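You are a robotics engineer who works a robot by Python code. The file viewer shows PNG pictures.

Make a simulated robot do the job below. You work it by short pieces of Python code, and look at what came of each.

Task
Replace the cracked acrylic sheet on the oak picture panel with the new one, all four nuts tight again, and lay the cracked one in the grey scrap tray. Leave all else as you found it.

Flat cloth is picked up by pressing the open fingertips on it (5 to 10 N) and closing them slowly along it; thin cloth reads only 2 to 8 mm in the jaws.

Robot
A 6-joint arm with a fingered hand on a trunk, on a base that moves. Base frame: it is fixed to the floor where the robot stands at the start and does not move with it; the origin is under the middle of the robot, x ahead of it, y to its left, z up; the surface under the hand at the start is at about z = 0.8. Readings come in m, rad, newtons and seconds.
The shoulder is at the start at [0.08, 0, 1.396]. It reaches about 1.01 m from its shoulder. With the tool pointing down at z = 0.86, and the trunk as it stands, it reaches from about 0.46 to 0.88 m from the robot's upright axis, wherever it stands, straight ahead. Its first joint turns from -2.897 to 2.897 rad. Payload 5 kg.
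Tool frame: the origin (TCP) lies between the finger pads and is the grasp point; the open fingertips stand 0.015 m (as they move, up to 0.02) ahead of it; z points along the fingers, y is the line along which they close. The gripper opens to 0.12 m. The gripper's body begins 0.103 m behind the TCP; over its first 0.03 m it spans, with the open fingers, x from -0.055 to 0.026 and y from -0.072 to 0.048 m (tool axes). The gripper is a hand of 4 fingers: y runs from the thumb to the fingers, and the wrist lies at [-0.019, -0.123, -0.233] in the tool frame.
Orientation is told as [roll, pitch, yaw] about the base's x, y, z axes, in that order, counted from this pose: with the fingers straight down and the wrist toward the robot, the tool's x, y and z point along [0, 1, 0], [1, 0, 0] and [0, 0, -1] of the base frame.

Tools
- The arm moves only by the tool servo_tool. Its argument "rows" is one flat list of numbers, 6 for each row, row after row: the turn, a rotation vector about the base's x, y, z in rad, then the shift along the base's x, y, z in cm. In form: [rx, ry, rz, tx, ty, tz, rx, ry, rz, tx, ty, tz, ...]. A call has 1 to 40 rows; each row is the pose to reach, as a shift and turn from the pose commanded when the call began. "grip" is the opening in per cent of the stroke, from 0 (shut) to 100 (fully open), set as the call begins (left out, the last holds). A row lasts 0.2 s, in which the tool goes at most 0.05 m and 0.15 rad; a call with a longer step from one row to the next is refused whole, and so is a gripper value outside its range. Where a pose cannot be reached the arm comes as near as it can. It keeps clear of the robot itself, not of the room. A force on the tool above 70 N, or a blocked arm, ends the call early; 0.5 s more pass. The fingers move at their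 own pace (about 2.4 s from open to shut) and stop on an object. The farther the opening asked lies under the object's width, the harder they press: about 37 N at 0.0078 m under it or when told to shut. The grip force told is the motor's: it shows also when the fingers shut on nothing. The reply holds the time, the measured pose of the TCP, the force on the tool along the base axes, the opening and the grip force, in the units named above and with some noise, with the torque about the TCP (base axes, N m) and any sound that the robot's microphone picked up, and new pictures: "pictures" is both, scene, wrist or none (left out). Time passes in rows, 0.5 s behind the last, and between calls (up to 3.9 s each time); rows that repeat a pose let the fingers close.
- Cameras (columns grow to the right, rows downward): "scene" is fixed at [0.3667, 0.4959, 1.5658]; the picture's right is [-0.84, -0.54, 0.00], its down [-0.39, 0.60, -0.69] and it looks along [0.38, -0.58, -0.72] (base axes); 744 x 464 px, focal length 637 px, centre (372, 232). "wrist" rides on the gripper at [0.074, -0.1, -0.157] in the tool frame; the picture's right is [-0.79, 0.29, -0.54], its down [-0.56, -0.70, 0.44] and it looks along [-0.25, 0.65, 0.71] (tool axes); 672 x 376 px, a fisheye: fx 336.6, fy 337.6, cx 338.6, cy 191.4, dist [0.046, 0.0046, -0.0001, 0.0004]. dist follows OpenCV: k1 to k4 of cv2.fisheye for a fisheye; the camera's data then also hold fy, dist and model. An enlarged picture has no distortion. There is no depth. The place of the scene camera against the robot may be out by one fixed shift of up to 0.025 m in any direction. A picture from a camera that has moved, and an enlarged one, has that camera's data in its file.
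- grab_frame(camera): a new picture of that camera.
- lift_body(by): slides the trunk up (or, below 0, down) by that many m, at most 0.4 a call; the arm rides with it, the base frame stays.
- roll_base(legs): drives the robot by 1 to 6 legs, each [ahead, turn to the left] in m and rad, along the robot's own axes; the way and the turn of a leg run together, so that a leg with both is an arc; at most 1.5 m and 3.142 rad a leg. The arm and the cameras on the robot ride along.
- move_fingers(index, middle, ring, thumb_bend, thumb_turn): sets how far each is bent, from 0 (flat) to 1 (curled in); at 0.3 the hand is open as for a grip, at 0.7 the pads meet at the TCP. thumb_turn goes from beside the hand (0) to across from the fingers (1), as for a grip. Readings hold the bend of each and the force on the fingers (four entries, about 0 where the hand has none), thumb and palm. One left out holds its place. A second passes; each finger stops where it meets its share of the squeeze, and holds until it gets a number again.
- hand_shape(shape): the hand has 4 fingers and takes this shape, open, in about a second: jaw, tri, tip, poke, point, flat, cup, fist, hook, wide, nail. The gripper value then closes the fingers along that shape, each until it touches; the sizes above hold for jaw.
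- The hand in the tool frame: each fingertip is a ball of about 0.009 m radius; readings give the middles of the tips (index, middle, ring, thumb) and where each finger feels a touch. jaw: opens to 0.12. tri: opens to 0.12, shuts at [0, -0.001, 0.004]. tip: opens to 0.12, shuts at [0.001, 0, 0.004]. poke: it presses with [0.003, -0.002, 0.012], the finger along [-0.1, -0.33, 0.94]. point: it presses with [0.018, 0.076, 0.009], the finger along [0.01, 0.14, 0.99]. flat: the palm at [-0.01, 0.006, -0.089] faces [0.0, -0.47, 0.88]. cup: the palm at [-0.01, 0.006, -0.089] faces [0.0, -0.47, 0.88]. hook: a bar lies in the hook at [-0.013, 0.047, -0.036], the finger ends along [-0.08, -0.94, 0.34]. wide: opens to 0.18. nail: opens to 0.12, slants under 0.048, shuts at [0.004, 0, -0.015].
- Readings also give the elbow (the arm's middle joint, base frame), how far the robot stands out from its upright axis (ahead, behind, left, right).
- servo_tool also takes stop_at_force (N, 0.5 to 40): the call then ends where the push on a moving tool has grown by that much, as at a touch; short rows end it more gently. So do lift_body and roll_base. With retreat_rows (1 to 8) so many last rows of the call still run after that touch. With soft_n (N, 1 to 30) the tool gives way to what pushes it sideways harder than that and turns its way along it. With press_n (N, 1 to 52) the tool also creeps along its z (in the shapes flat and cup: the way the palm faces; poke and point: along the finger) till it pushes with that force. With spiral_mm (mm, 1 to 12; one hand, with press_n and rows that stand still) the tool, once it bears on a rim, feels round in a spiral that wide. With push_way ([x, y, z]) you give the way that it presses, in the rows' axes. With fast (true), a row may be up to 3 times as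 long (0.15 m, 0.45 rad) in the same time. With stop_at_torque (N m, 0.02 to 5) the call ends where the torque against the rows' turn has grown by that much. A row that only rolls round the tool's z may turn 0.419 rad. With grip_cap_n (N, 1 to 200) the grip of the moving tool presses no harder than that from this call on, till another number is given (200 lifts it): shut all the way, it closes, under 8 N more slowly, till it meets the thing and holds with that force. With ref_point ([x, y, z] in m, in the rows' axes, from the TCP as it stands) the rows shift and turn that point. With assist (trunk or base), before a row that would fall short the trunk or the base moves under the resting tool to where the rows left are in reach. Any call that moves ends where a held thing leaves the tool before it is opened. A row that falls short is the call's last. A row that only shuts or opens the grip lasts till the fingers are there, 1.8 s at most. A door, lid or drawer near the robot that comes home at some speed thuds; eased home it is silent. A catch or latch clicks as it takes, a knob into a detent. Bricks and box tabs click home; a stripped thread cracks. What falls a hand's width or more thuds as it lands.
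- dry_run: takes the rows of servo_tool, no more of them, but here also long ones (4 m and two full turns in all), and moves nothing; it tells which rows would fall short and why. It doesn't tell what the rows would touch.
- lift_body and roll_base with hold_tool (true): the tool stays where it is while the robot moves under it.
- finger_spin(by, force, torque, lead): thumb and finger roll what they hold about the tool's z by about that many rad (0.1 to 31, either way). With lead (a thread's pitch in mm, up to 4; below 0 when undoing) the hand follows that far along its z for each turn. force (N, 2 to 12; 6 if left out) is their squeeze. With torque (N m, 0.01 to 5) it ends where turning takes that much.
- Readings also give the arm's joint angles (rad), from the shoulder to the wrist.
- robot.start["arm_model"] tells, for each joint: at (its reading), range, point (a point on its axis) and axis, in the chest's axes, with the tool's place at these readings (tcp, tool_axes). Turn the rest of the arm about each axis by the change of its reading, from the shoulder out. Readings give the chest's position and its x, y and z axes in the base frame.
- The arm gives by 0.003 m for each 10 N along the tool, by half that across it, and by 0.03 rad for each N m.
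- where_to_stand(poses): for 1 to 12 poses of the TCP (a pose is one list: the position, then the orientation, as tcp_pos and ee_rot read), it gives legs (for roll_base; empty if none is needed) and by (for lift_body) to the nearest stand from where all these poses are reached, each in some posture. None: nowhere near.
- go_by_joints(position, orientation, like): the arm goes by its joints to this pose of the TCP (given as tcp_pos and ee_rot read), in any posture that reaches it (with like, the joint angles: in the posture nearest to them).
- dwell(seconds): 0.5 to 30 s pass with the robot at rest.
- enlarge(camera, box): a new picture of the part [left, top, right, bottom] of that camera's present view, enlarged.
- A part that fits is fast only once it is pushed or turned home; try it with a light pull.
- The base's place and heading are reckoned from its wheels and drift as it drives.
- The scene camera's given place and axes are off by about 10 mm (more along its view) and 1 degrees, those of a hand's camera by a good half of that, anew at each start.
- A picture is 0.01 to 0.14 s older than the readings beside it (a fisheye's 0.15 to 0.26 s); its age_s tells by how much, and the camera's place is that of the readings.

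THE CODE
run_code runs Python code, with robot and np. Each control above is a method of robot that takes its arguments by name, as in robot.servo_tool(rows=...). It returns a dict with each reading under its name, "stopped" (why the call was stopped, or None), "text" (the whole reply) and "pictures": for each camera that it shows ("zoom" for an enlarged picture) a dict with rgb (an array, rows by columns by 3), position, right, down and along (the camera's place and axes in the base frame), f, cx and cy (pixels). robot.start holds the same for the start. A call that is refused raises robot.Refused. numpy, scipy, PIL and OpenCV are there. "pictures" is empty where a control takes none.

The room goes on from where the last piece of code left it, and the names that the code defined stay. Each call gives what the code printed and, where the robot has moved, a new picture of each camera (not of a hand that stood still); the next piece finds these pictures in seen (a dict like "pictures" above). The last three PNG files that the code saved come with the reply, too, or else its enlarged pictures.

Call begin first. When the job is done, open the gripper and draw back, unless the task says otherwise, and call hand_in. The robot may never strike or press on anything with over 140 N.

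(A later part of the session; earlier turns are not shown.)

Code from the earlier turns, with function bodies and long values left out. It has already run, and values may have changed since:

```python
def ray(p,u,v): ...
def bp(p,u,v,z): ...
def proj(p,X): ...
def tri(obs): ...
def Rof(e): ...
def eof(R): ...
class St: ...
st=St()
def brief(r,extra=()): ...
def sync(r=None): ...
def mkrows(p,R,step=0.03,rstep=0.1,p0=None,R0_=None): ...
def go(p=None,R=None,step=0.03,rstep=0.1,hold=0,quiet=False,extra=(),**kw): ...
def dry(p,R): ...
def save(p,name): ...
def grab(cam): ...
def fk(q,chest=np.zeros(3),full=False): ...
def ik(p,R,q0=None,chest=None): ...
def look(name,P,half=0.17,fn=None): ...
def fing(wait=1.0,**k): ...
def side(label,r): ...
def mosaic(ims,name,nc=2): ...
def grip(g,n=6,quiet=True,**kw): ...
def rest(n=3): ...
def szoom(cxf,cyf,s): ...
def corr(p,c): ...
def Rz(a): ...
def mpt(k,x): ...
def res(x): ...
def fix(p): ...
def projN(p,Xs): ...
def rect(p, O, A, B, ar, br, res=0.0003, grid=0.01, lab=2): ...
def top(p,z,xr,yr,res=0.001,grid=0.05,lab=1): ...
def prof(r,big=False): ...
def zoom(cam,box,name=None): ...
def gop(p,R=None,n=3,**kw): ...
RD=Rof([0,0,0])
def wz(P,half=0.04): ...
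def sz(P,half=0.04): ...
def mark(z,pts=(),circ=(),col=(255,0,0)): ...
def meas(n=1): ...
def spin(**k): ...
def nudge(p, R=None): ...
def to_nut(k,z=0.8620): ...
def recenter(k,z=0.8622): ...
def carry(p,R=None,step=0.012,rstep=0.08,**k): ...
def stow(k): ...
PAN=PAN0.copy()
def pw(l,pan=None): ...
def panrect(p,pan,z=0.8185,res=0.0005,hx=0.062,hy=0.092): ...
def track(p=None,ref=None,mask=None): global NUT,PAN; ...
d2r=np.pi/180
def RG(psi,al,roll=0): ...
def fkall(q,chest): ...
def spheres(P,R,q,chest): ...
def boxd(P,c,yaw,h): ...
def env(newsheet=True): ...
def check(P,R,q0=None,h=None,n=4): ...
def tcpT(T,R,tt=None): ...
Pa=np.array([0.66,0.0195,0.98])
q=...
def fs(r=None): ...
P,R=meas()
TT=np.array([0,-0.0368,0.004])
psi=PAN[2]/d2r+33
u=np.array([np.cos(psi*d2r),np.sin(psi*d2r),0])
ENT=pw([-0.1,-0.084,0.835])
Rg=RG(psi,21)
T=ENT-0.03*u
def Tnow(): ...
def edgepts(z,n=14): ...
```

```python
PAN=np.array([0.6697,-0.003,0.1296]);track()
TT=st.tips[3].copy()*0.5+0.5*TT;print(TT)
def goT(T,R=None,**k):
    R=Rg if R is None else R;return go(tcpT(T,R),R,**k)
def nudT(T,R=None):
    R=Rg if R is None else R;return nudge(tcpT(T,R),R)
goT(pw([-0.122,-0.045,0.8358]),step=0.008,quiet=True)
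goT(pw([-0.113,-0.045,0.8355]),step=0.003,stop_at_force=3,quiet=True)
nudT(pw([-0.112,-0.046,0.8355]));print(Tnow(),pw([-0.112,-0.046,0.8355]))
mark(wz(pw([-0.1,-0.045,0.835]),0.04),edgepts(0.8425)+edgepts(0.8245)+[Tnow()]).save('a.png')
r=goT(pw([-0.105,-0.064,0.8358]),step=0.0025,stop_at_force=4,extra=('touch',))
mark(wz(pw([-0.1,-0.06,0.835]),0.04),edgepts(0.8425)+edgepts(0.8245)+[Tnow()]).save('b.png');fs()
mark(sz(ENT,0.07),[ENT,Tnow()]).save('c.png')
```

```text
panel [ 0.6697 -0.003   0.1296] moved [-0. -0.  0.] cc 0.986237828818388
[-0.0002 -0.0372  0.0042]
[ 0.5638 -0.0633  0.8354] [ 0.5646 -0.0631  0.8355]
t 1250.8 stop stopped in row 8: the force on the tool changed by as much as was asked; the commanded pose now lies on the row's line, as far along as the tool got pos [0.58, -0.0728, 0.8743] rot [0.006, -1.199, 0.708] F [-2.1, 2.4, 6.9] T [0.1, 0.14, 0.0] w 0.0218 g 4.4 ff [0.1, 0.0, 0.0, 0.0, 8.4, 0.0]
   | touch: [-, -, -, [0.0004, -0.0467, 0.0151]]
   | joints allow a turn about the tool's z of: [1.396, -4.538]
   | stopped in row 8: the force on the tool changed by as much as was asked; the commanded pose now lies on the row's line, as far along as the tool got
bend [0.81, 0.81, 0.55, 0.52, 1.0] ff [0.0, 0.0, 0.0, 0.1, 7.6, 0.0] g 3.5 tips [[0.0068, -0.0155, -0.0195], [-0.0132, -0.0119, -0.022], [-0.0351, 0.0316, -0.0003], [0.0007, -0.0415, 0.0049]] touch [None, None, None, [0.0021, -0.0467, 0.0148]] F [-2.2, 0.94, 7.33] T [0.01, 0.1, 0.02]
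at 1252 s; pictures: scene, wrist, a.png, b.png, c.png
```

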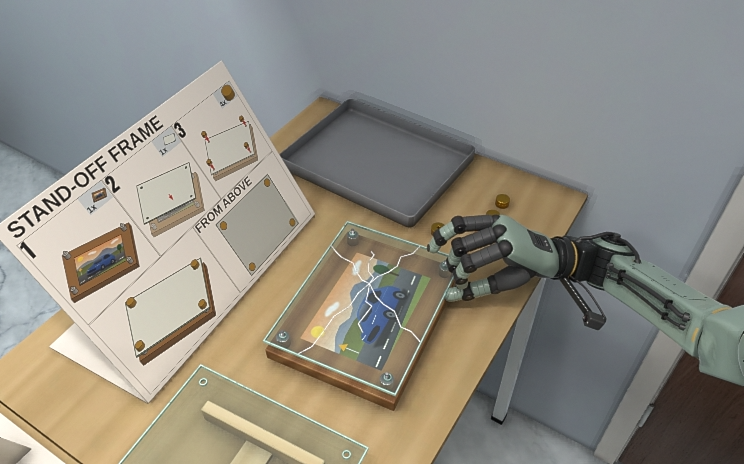

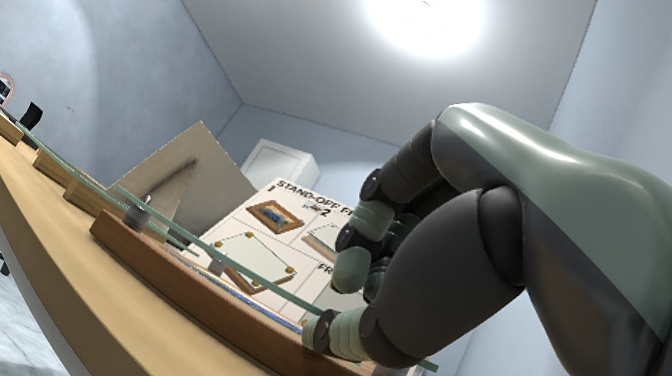

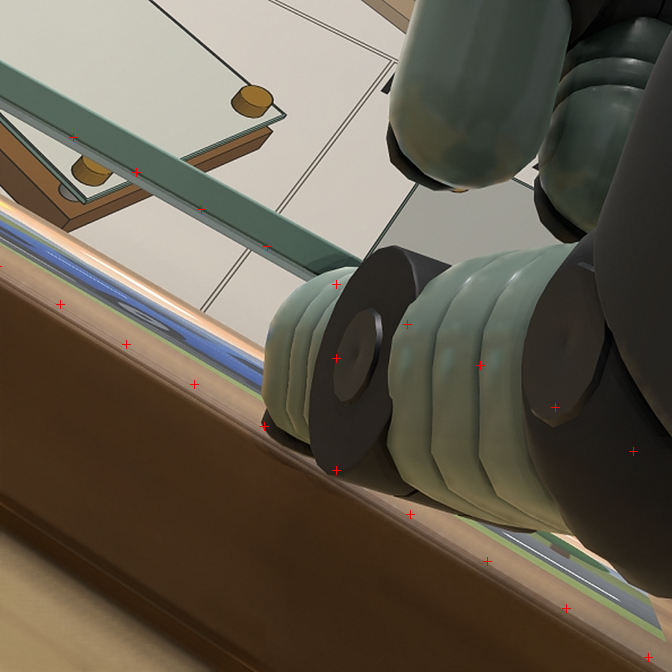

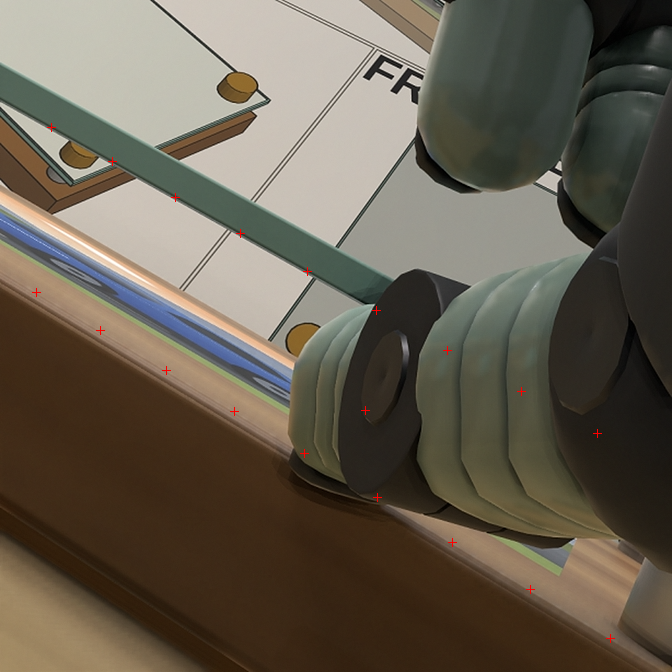

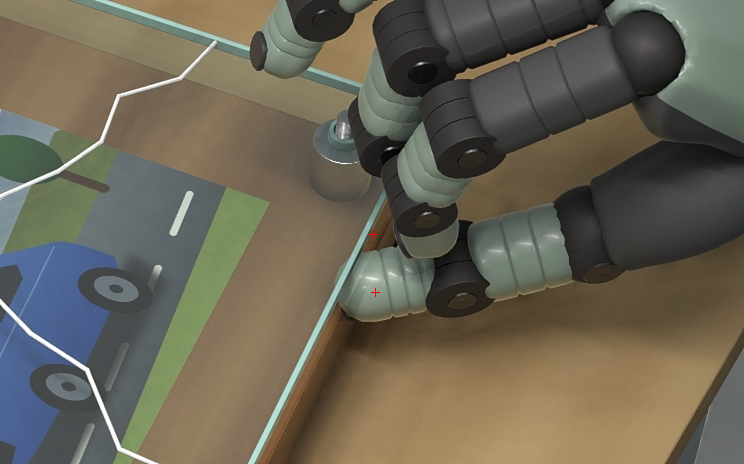

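```python
def pl(P,pan=None):
    pan=PAN if pan is None else pan;return Rz(-pan[2])@(np.array(P)-[pan[0],pan[1],0])
def view2(c=None,h=0.045):
    T=Tnow();print('T local',pl(T));fs()
    c=T if c is None else c
    mark(wz(c,h),edgepts(0.8425)+edgepts(0.8245)+[T]).save('a.png');mark(sz(c,0.07),[T]).save('b.png')
print(pl(Tnow()))
go(st.p+Rz(PAN[2])@[0.004,-0.010,0.002],Rg,step=0.0025,stop_at_force=4,extra=('touch',))
view2()
```

```text
[-0.1063 -0.0657  0.8329]
t 1254.1 stop None pos [0.5851, -0.081, 0.8749] rot [-0.003, -1.208, 0.706] F [-0.7, -1.1, 2.1] T [0.0, 0.01, 0.01] w 0.0229 g 3.0 ff [0.0, 0.1, 0.0, 0.0, 5.6, 0.1]
   | touch: [-, -, -, [-0.0017, -0.0435, 0.0085]]
   | joints allow a turn about the tool's z of: [1.396, -4.538]
T local [-0.1047 -0.0687  0.834 ]
bend [0.81, 0.81, 0.55, 0.55, 0.98] ff [0.0, 0.0, 0.0, 0.1, 4.9, 0.0] g 2.3 tips [[0.0068, -0.0155, -0.0195], [-0.0132, -0.0119, -0.022], [-0.0351, 0.0316, -0.0003], [0.0054, -0.0415, 0.0039]] touch [None, None, None, [0.0085, -0.0453, 0.0111]] F [0.56, -1.09, 2.5] T [0.13, 0.05, -0.01]
at 1255 s; pictures: scene, wrist, a.png, b.png
```

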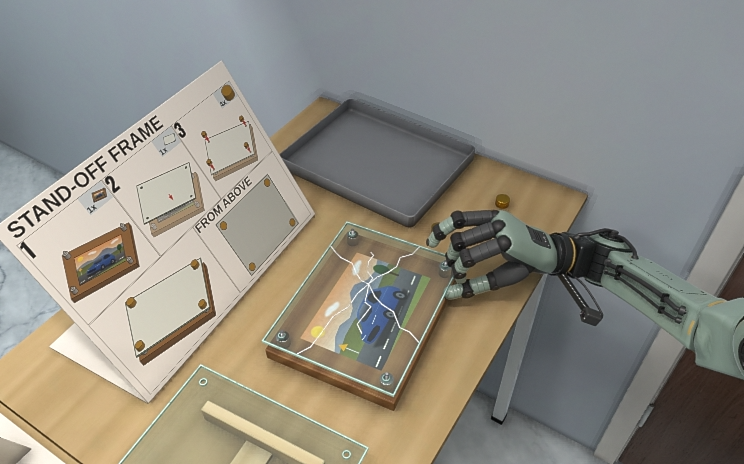

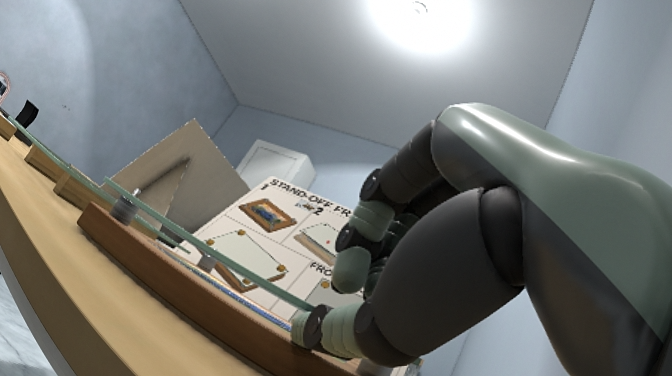

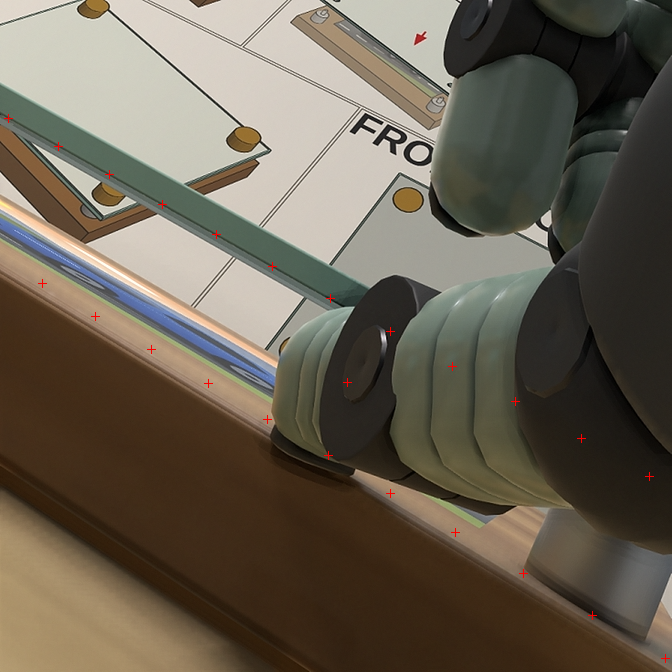

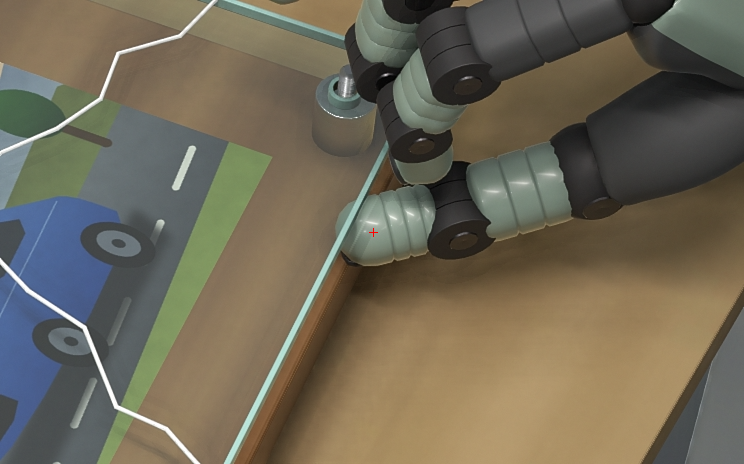

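```python
go(st.p+Rz(PAN[2])@[0.003,0.002,0.004],Rg,step=0.0025,stop_at_force=4,extra=('touch',))
view2()
```

```text
t 1255.8 stop None pos [0.5881, -0.0783, 0.8773] rot [-0.01, -1.208, 0.716] F [-0.6, 0.2, -1.3] T [0.04, 0.02, -0.02] w 0.0243 g 0.0 ff [0.0, 0.0, 0.0, 0.1, 0.0, 0.0]
   | joints allow a turn about the tool's z of: [1.396, -4.538]
T local [-0.0979 -0.0687  0.8414]
bend [0.81, 0.81, 0.55, 0.56, 1.0] ff [0.0, 0.1, 0.1, 0.0, 1.5, 0.1] g 0.2 tips [[0.0068, -0.0155, -0.0195], [-0.0132, -0.0119, -0.022], [-0.0351, 0.0316, -0.0003], [0.0011, -0.0358, 0.0049]] touch [None, None, None, [0.001, -0.0291, -0.0018]] F [-1.03, 0.4, -0.99] T [-0.01, 0.01, 0.01]
at 1256 s; pictures: scene, wrist, a.png, b.png
```

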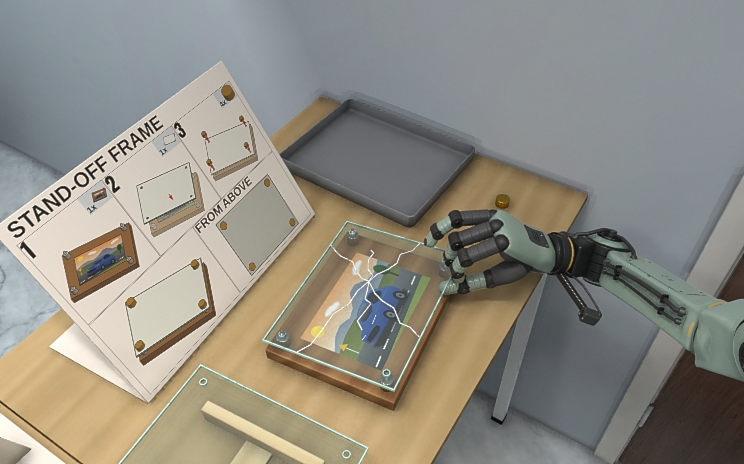

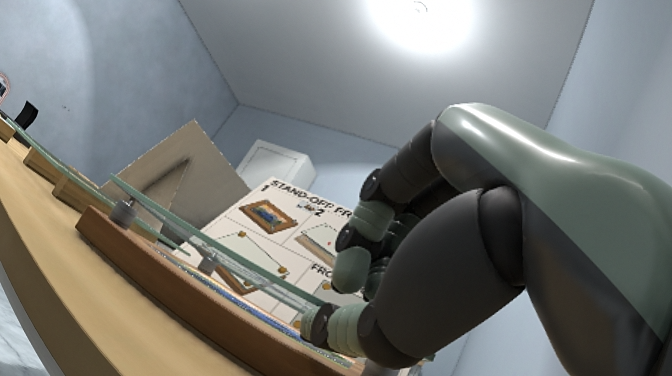

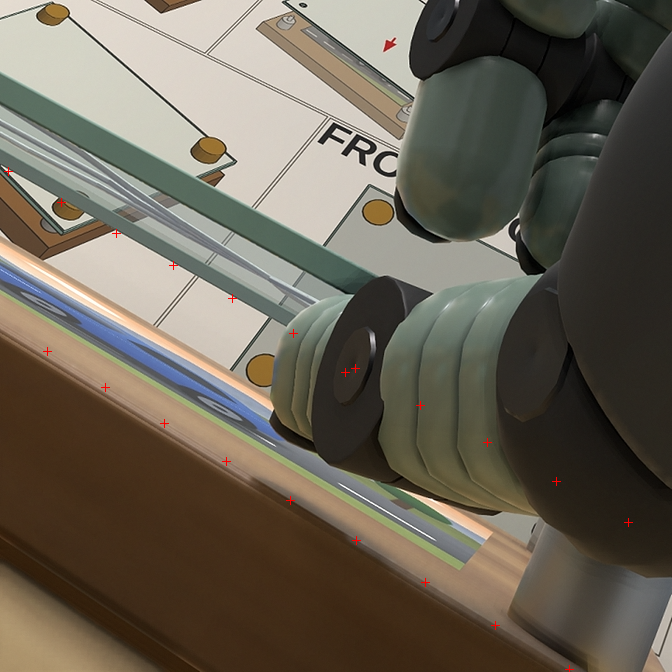

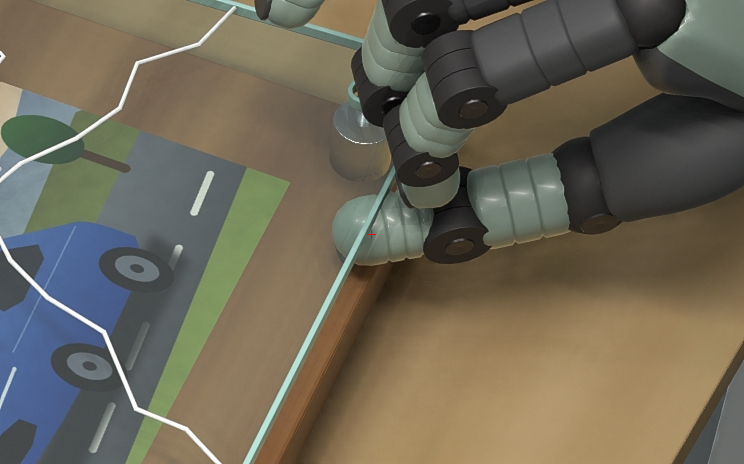

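```python
TT=np.array([0.0005,-0.0365,0.0045])
st.p,st.R=meas()
goT(pw([-0.093,-0.069,0.8385]),step=0.0025,stop_at_force=4,extra=('touch',))
goT(pw([-0.072,-0.064,0.8385]),step=0.0025,stop_at_force=4,extra=('touch',))
view2()
```

```text
t 1258.4 stop None pos [0.5936, -0.0783, 0.8709] rot [0.013, -1.202, 0.702] F [-1.0, 0.6, -0.6] T [-0.11, -0.04, 0.02] w 0.0055 g 8.3 ff [4.9, 3.9, 0.0, 0.0, 8.2, 0.0]
   | touch: [[0.0012, -0.0188, -0.0124], [-0.0115, -0.0194, -0.0162], -, [0.0031, -0.0207, -0.0072]]
   | joints allow a turn about the tool's z of: [1.396, -4.538]
t 1259.4 stop stopped in row 3: the force on the tool changed by as much as was asked; the commanded pose now lies on the row's line, as far along as the tool got pos [0.5952, -0.0772, 0.871] rot [0.005, -1.201, 0.706] F [1.4, -0.4, -0.1] T [-0.18, -0.12, -0.01] w 0.0054 g 10.9 ff [4.3, 8.2, 0.1, 0.0, 9.4, 0.1]
   | touch: [[0.0022, -0.0179, -0.0131], [-0.0171, -0.0197, -0.0169], -, [0.004, -0.0197, -0.0081]]
   | joints allow a turn about the tool's z of: [1.396, -4.538]
   | stopped in row 3: the force on the tool changed by as much as was asked; the commanded pose now lies on the row's line, as far along as the tool got
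T local [-0.0977 -0.0696  0.8466]
bend [0.81, 0.81, 0.55, 0.5, 0.99] ff [6.4, 6.5, 0.0, 0.0, 11.2, 0.0] g 11.7 tips [[0.0059, -0.0156, -0.0196], [-0.0131, -0.011, -0.0208], [-0.0351, 0.0316, -0.0003], [0.0027, -0.0279, -0.0051]] touch [[0.0011, -0.0186, -0.0131], [-0.0083, -0.02, -0.0162], None, [0.0029, -0.0207, -0.0084]] F [-0.3, -0.66, 0.19] T [-0.05, -0.04, 0.02]
at 1260 s; pictures: scene, wrist, a.png, b.png
```

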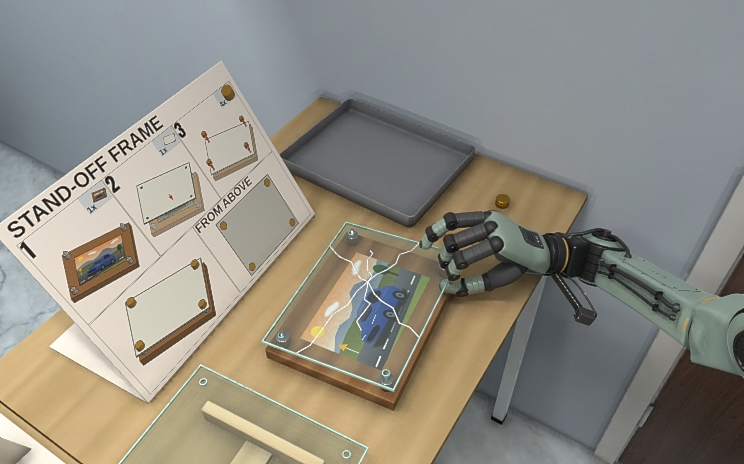

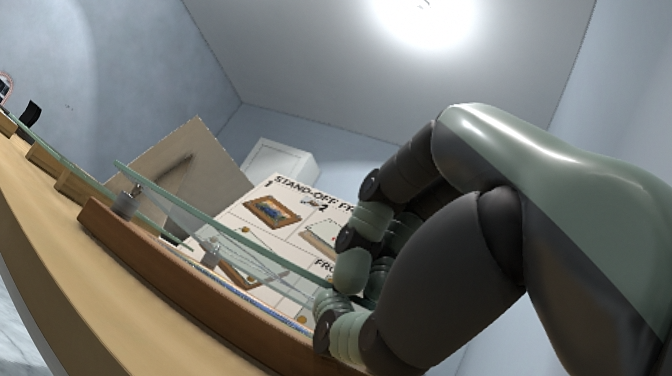

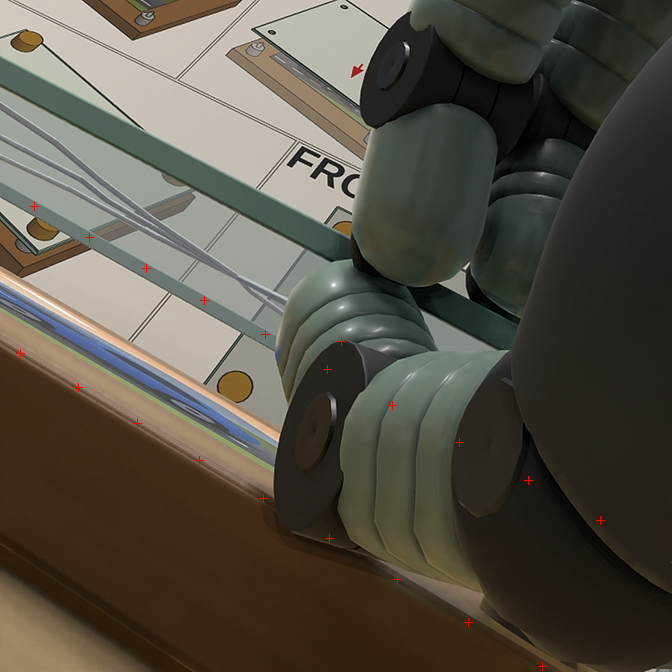

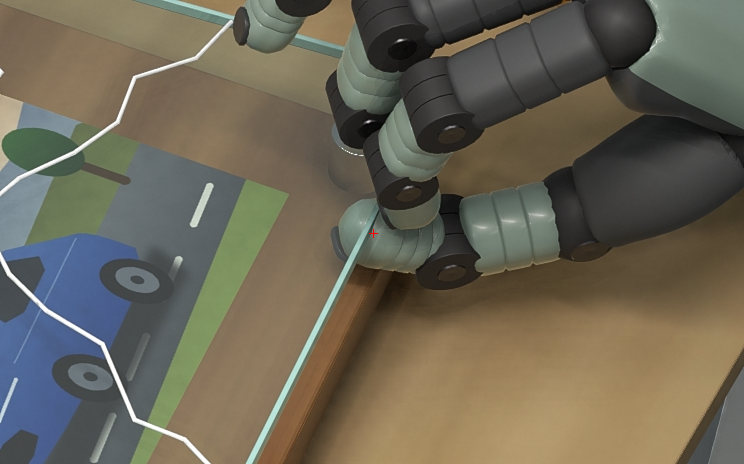

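```python
st.p,st.R=meas()
go(st.p+[0,0,0.002],Rg,grip=38,hold=5,extra=('touch','fingertips','bend'))
view2()
```

```text
t 1262.3 stop None pos [0.5937, -0.0789, 0.8728] rot [0.019, -1.202, 0.696] F [0.5, -0.9, -0.8] T [-0.04, -0.04, -0.02] w 0.0406 g 0.1 ff [0.0, 0.0, 0.0, 0.1, 1.4, 0.0]
   | mean force: [-0.31, 0.21, -1.13]
   | bend: [0.73, 0.74, 0.55, 0.54, 1.0]
   | fingertips: [[0.007, 0.0048, -0.0035], [-0.0143, 0.0052, -0.0072], [-0.0362, 0.0328, 0.0003], [0.0022, -0.0379, 0.0008]]
   | touch: [-, -, -, [0.0012, -0.0297, -0.0024]]
   | joints allow a turn about the tool's z of: [1.396, -4.538]
T local [-0.0983 -0.0714  0.8386]
bend [0.73, 0.74, 0.55, 0.48, 1.0] ff [0.0, 0.0, 0.0, 0.0, 1.2, 0.0] g 0.0 tips [[0.007, 0.0048, -0.0035], [-0.0143, 0.0052, -0.0072], [-0.0362, 0.0328, 0.0003], [0.0023, -0.0372, -0.0009]] touch [None, None, None, [0.0022, -0.0289, -0.0028]] F [0.36, -0.01, -1.5] T [0.01, -0.03, -0.03]
at 1263 s; pictures: scene, wrist, a.png, b.png
```

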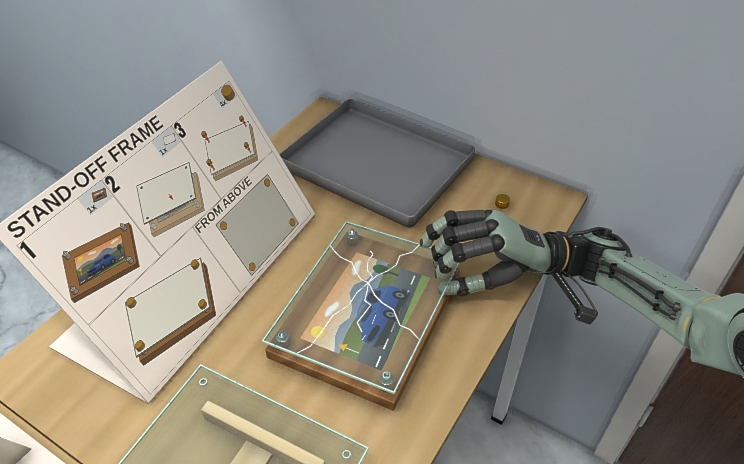

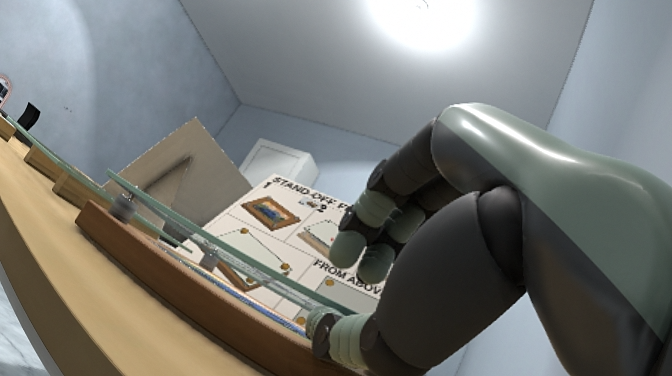

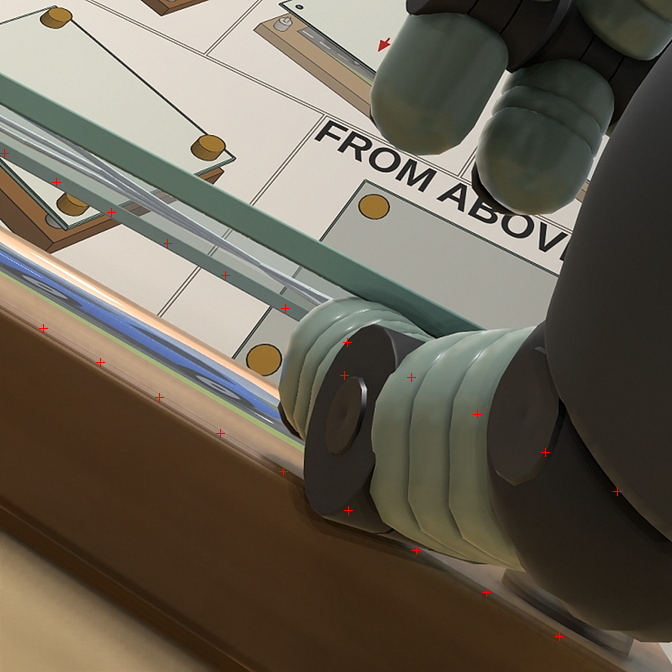

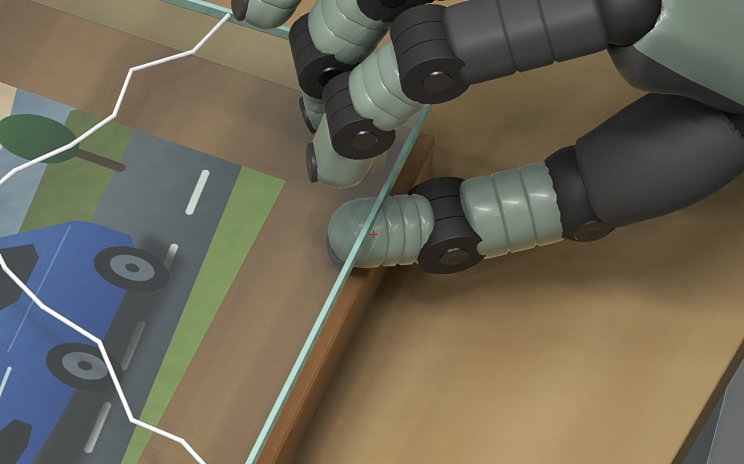

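```python
for i in range(3):
    r=grip(38,10);fs(r)
view2()
```

```text
bend [0.73, 0.74, 0.55, 0.55, 1.0] ff [0.1, 0.1, 0.0, 0.0, 1.1, 0.0] g 0.1 tips [[0.007, 0.0048, -0.0035], [-0.0143, 0.0052, -0.0072], [-0.0362, 0.0328, 0.0003], [0.0026, -0.0352, 0.0016]] touch [None, None, None, [0.002, -0.0265, -0.0035]] F [-0.74, -0.34, -1.43] T [-0.01, 0.0, 0.0]
bend [0.73, 0.74, 0.55, 0.55, 1.0] ff [0.1, 0.2, 0.0, 0.0, 1.2, 0.0] g 0.0 tips [[0.007, 0.0048, -0.0035], [-0.0143, 0.0052, -0.0072], [-0.0362, 0.0328, 0.0003], [0.0021, -0.0341, 0.0007]] touch [None, None, None, [0.002, -0.027, -0.002]] F [0.03, -0.2, -1.29] T [0.01, 0.01, 0.0]
bend [0.73, 0.74, 0.55, 0.55, 0.99] ff [0.0, 0.0, 0.0, 0.0, 1.2, 0.1] g 0.0 tips [[0.007, 0.0048, -0.0035], [-0.0143, 0.0052, -0.0072], [-0.0362, 0.0328, 0.0003], [0.0028, -0.0338, 0.0009]] touch [None, None, None, [0.0028, -0.0257, -0.0022]] F [-0.29, -0.1, -1.39] T [0.01, 0.01, 0.02]
T local [-0.0961 -0.0695  0.8411]
bend [0.73, 0.74, 0.55, 0.55, 0.99] ff [0.0, 0.0, 0.1, 0.0, 1.0, 0.0] g 0.1 tips [[0.007, 0.0048, -0.0035], [-0.0143, 0.0052, -0.0072], [-0.0362, 0.0328, 0.0003], [0.0028, -0.0338, 0.0009]] touch [None, None, None, [0.0025, -0.0266, -0.0025]] F [0.21, -0.42, -1.0] T [-0.01, -0.02, -0.01]
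at 1271 s; pictures: scene, wrist, a.png, b.png
```

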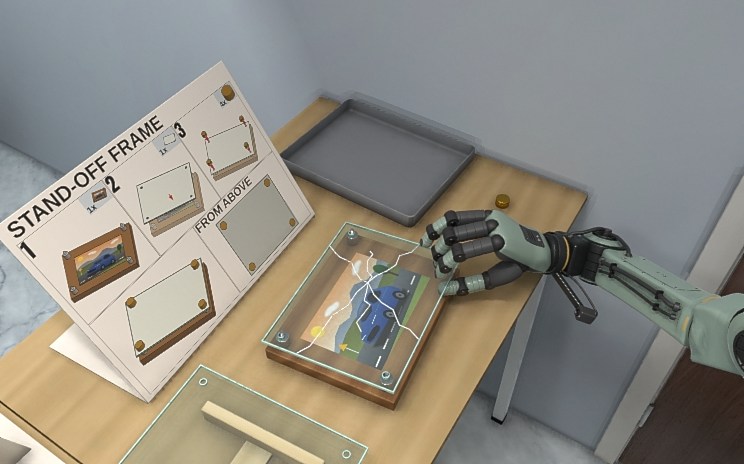

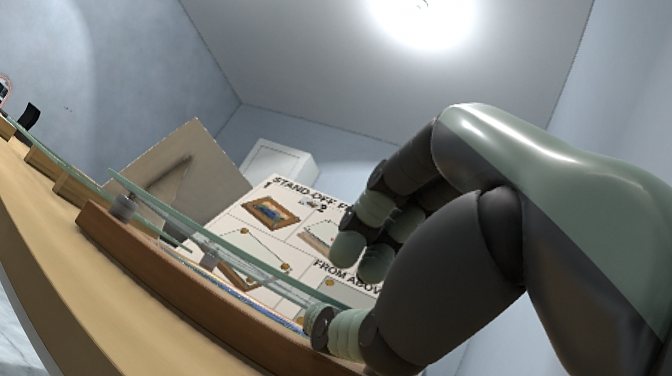

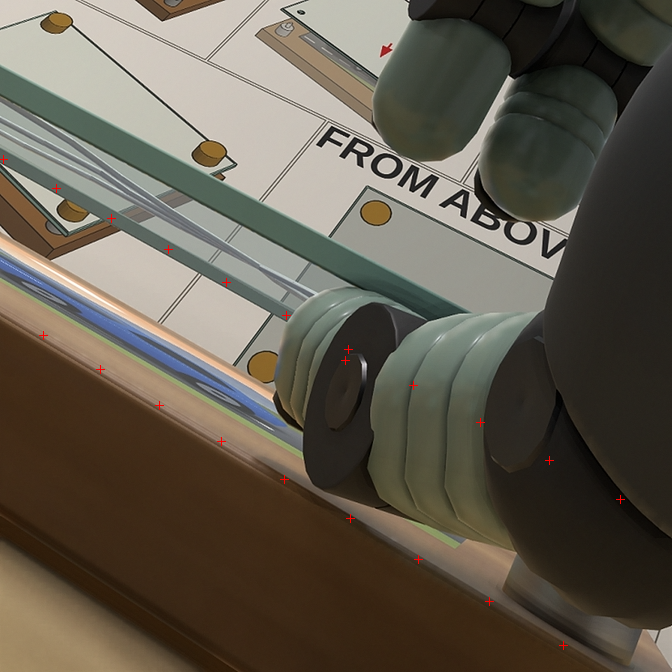

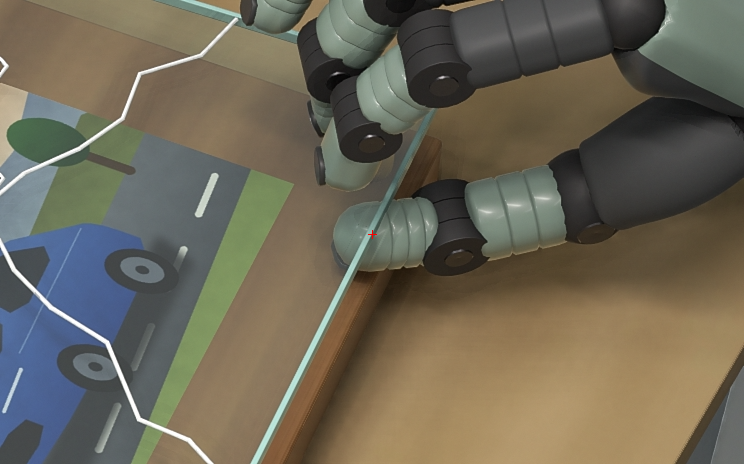

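```python
TT=np.array([0.002,-0.034,0.0015]);st.p,st.R=meas()
Rg=RG(psi,27)
goT(pw([-0.096,-0.0695,0.8405]),step=0.0025,rstep=0.03,stop_at_force=4,extra=('touch',))
goT(pw([-0.085,-0.067,0.840]),step=0.0025,stop_at_force=4,extra=('touch',))
view2()
```

```text
t 1274.8 stop None pos [0.596, -0.0761, 0.8724] rot [-0.013, -1.106, 0.715] F [0.5, 1.6, -1.1] T [-0.04, 0.0, 0.02] w 0.0389 g 0.0 ff [0.0, 0.0, 0.0, 0.1, 1.2, 0.0]
   | touch: [-, -, -, [0.0027, -0.0282, -0.005]]
   | joints allow a turn about the tool's z of: [1.222, -4.712]
t 1276.3 stop None pos [0.6063, -0.0722, 0.872] rot [-0.006, -1.107, 0.715] F [-0.3, -0.5, -1.3] T [-0.01, 0.02, -0.01] w 0.0389 g 0.1 ff [0.0, 0.1, 0.1, 0.0, 1.9, 0.0]
   | touch: [-, -, -, [0.0041, -0.0288, -0.0081]]
   | joints allow a turn about the tool's z of: [1.222, -3.665]
T local [-0.0863 -0.0647  0.8417]
bend [0.73, 0.74, 0.55, 0.55, 0.99] ff [0.0, 0.0, 0.0, 0.0, 1.7, 0.0] g 0.1 tips [[0.007, 0.0048, -0.0035], [-0.0143, 0.0052, -0.0072], [-0.0362, 0.0328, 0.0003], [0.0046, -0.0337, 0.0008]] touch [None, None, None, [0.0031, -0.0286, -0.0084]] F [-1.21, -0.13, -1.92] T [0.02, 0.02, -0.01]
at 1278 s; pictures: scene, wrist, a.png, b.png
```

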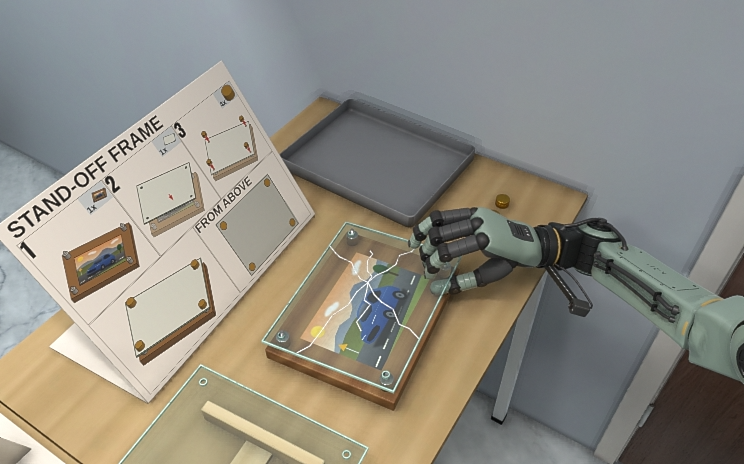

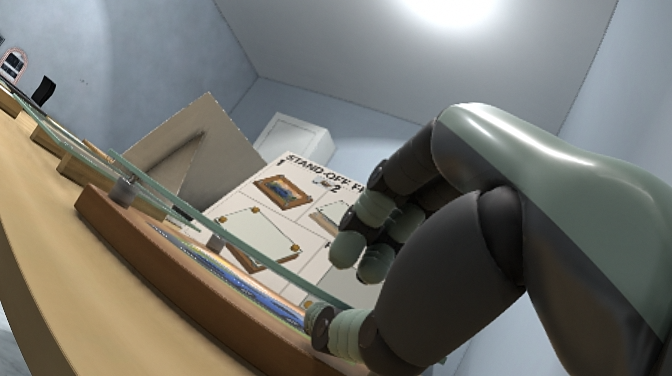

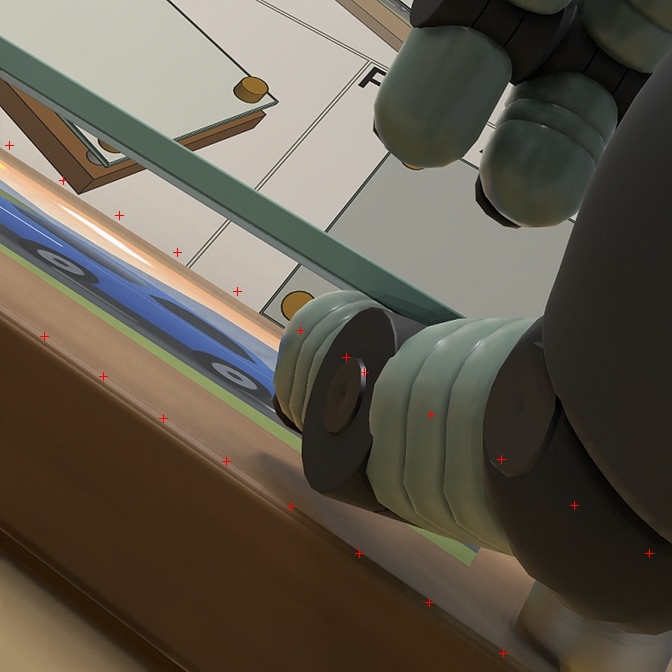

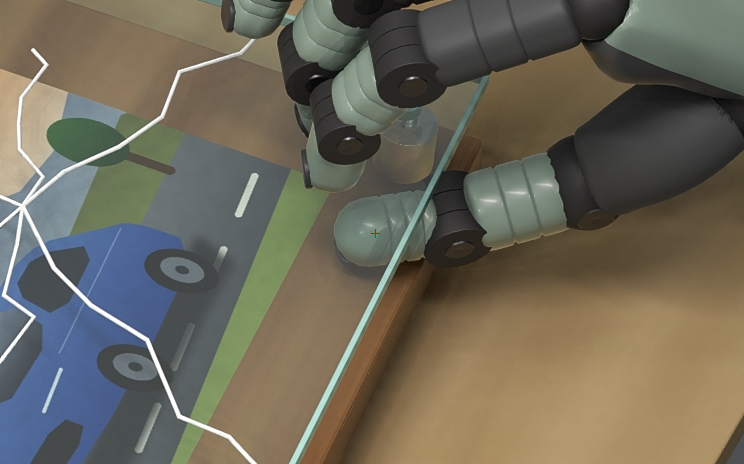

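```python
TT=np.array([0.004,-0.034,0.001]);st.p,st.R=meas()
goT(pw([-0.071,-0.064,0.8395]),step=0.0025,stop_at_force=4,extra=('touch',))
view2()
```

```text
t 1282.2 stop None pos [0.6201, -0.0693, 0.8689] rot [-0.006, -1.103, 0.709] F [-2.6, -0.1, -2.4] T [0.05, -0.03, -0.07] w 0.0389 g 0.0 ff [0.0, 0.0, 0.0, 0.0, 2.4, 0.1]
   | touch: [-, -, -, [0.0007, -0.0379, -0.0369]]
   | joints allow a turn about the tool's z of: [1.222, -3.491]
T local [-0.0718 -0.0649  0.8375]
bend [0.73, 0.74, 0.55, 0.54, 0.99] ff [0.0, 0.0, 0.0, 0.1, 2.3, 0.1] g 0.1 tips [[0.007, 0.0048, -0.0035], [-0.0143, 0.0052, -0.0072], [-0.0362, 0.0328, 0.0003], [0.003, -0.0348, 0.0008]] touch [None, None, None, [0.0009, -0.0381, -0.0364]] F [-2.24, -0.12, -1.81] T [0.04, 0.0, -0.06]
at 1284 s; pictures: scene, wrist, a.png, b.png
```

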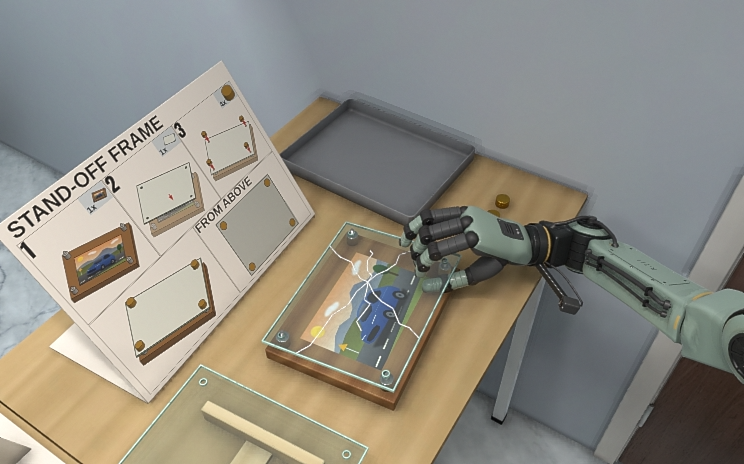

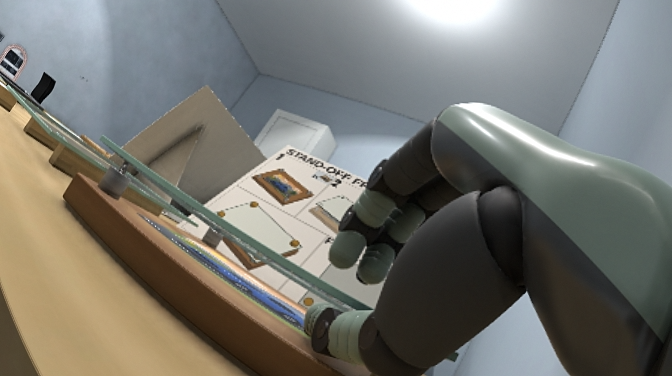

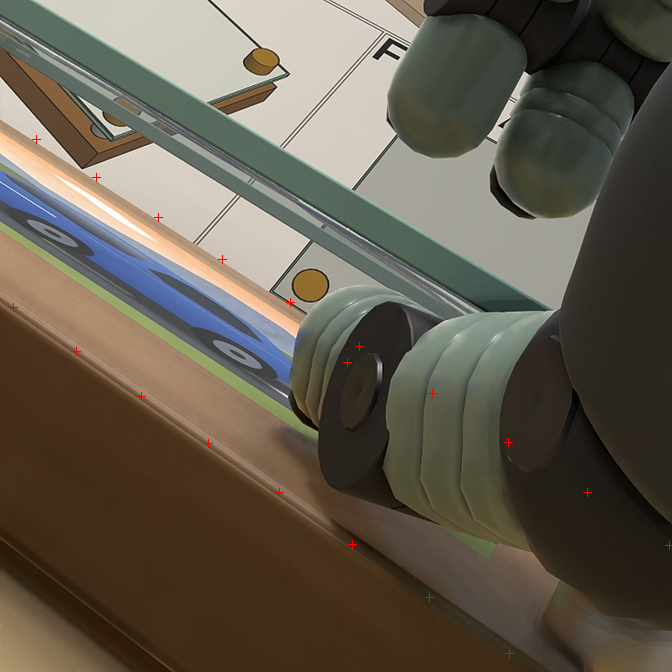

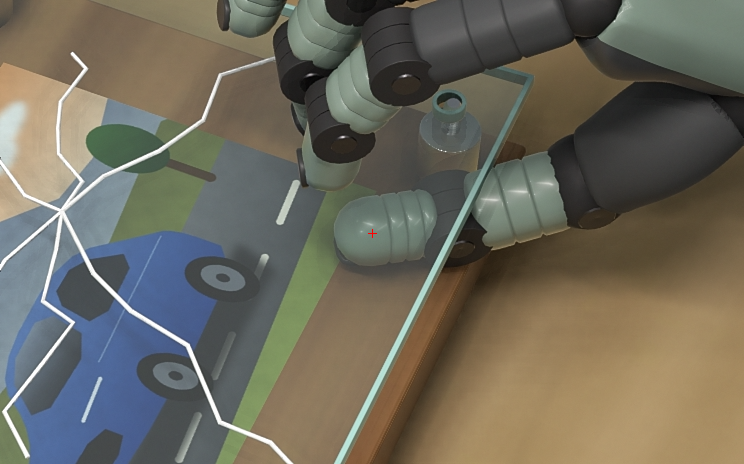

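```python
st.p,st.R=meas();T=Tnow();TT=st.tips[3].copy()
Rg=RG(psi,23)
goT(T+[0,0,0.002],step=0.0025,rstep=0.03,extra=('touch',))
fs(fing(index=0.81,middle=0.81,wait=1.0))
mark(wz(Tnow(),0.045)).save('c.png')
fs(fing(thumb_bend=0.68,index=0.82,middle=0.82,wait=1.0))
fs(robot.dwell(seconds=2))
view2()
```

```text
t 1288.1 stop None pos [0.6195, -0.0711, 0.8715] rot [0.017, -1.166, 0.69] F [-0.4, -0.3, -1.1] T [-0.01, -0.04, -0.01] w 0.0383 g 0.0 ff [0.1, 0.1, 0.1, 0.1, 1.2, 0.1]
   | touch: [-, -, -, [0.0015, -0.0364, -0.0381]]
   | joints allow a turn about the tool's z of: [1.222, -4.538]
bend [0.81, 0.81, 0.55, 0.55, 0.99] ff [3.5, 0.0, 0.1, 0.0, 4.2, 0.1] g 3.3 tips [[0.0069, -0.0156, -0.0208], [-0.0133, -0.0124, -0.0221], [-0.0362, 0.0328, 0.0003], [0.0031, -0.0339, 0.0011]] touch [[0.011, -0.023, -0.0122], None, None, [0.0031, -0.0376, -0.0379]] F [0.34, 0.44, -0.07] T [0.13, -0.1, 0.02]
bend [0.81, 0.82, 0.55, 0.57, 0.99] ff [16.6, 0.0, 0.1, 0.0, 16.3, 0.0] g 15.8 tips [[0.0068, -0.0133, -0.0216], [-0.0136, -0.0132, -0.0243], [-0.0362, 0.0328, 0.0003], [0.0017, -0.0359, 0.0056]] touch [[0.0105, -0.022, -0.0128], None, None, [0.0015, -0.0339, -0.0356]] F [-3.51, -2.41, 0.21] T [0.28, -0.14, -0.06]
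bend [0.81, 0.82, 0.55, 0.57, 0.99] ff [16.5, 0.0, 0.1, 0.1, 16.2, 0.1] g 16.0 tips [[0.0068, -0.0133, -0.0216], [-0.0136, -0.0132, -0.0243], [-0.0362, 0.0328, 0.0003], [0.0017, -0.0359, 0.0056]] touch [[0.0109, -0.0217, -0.0134], None, None, [0.0022, -0.034, -0.0362]] F [-3.38, -2.37, 0.31] T [0.28, -0.14, -0.06]
T local [-0.0685 -0.0636  0.8372]
bend [0.81, 0.82, 0.55, 0.57, 0.99] ff [16.5, 0.1, 0.1, 0.1, 16.0, 0.1] g 16.4 tips [[0.0068, -0.0133, -0.0216], [-0.0136, -0.0132, -0.0243], [-0.0362, 0.0328, 0.0003], [0.0017, -0.0359, 0.0056]] touch [[0.0107, -0.0228, -0.013], None, None, [0.0017, -0.0338, -0.0367]] F [-3.36, -2.38, 0.55] T [0.29, -0.14, -0.04]
at 1296 s; pictures: scene, wrist, c.png, a.png, b.png
```

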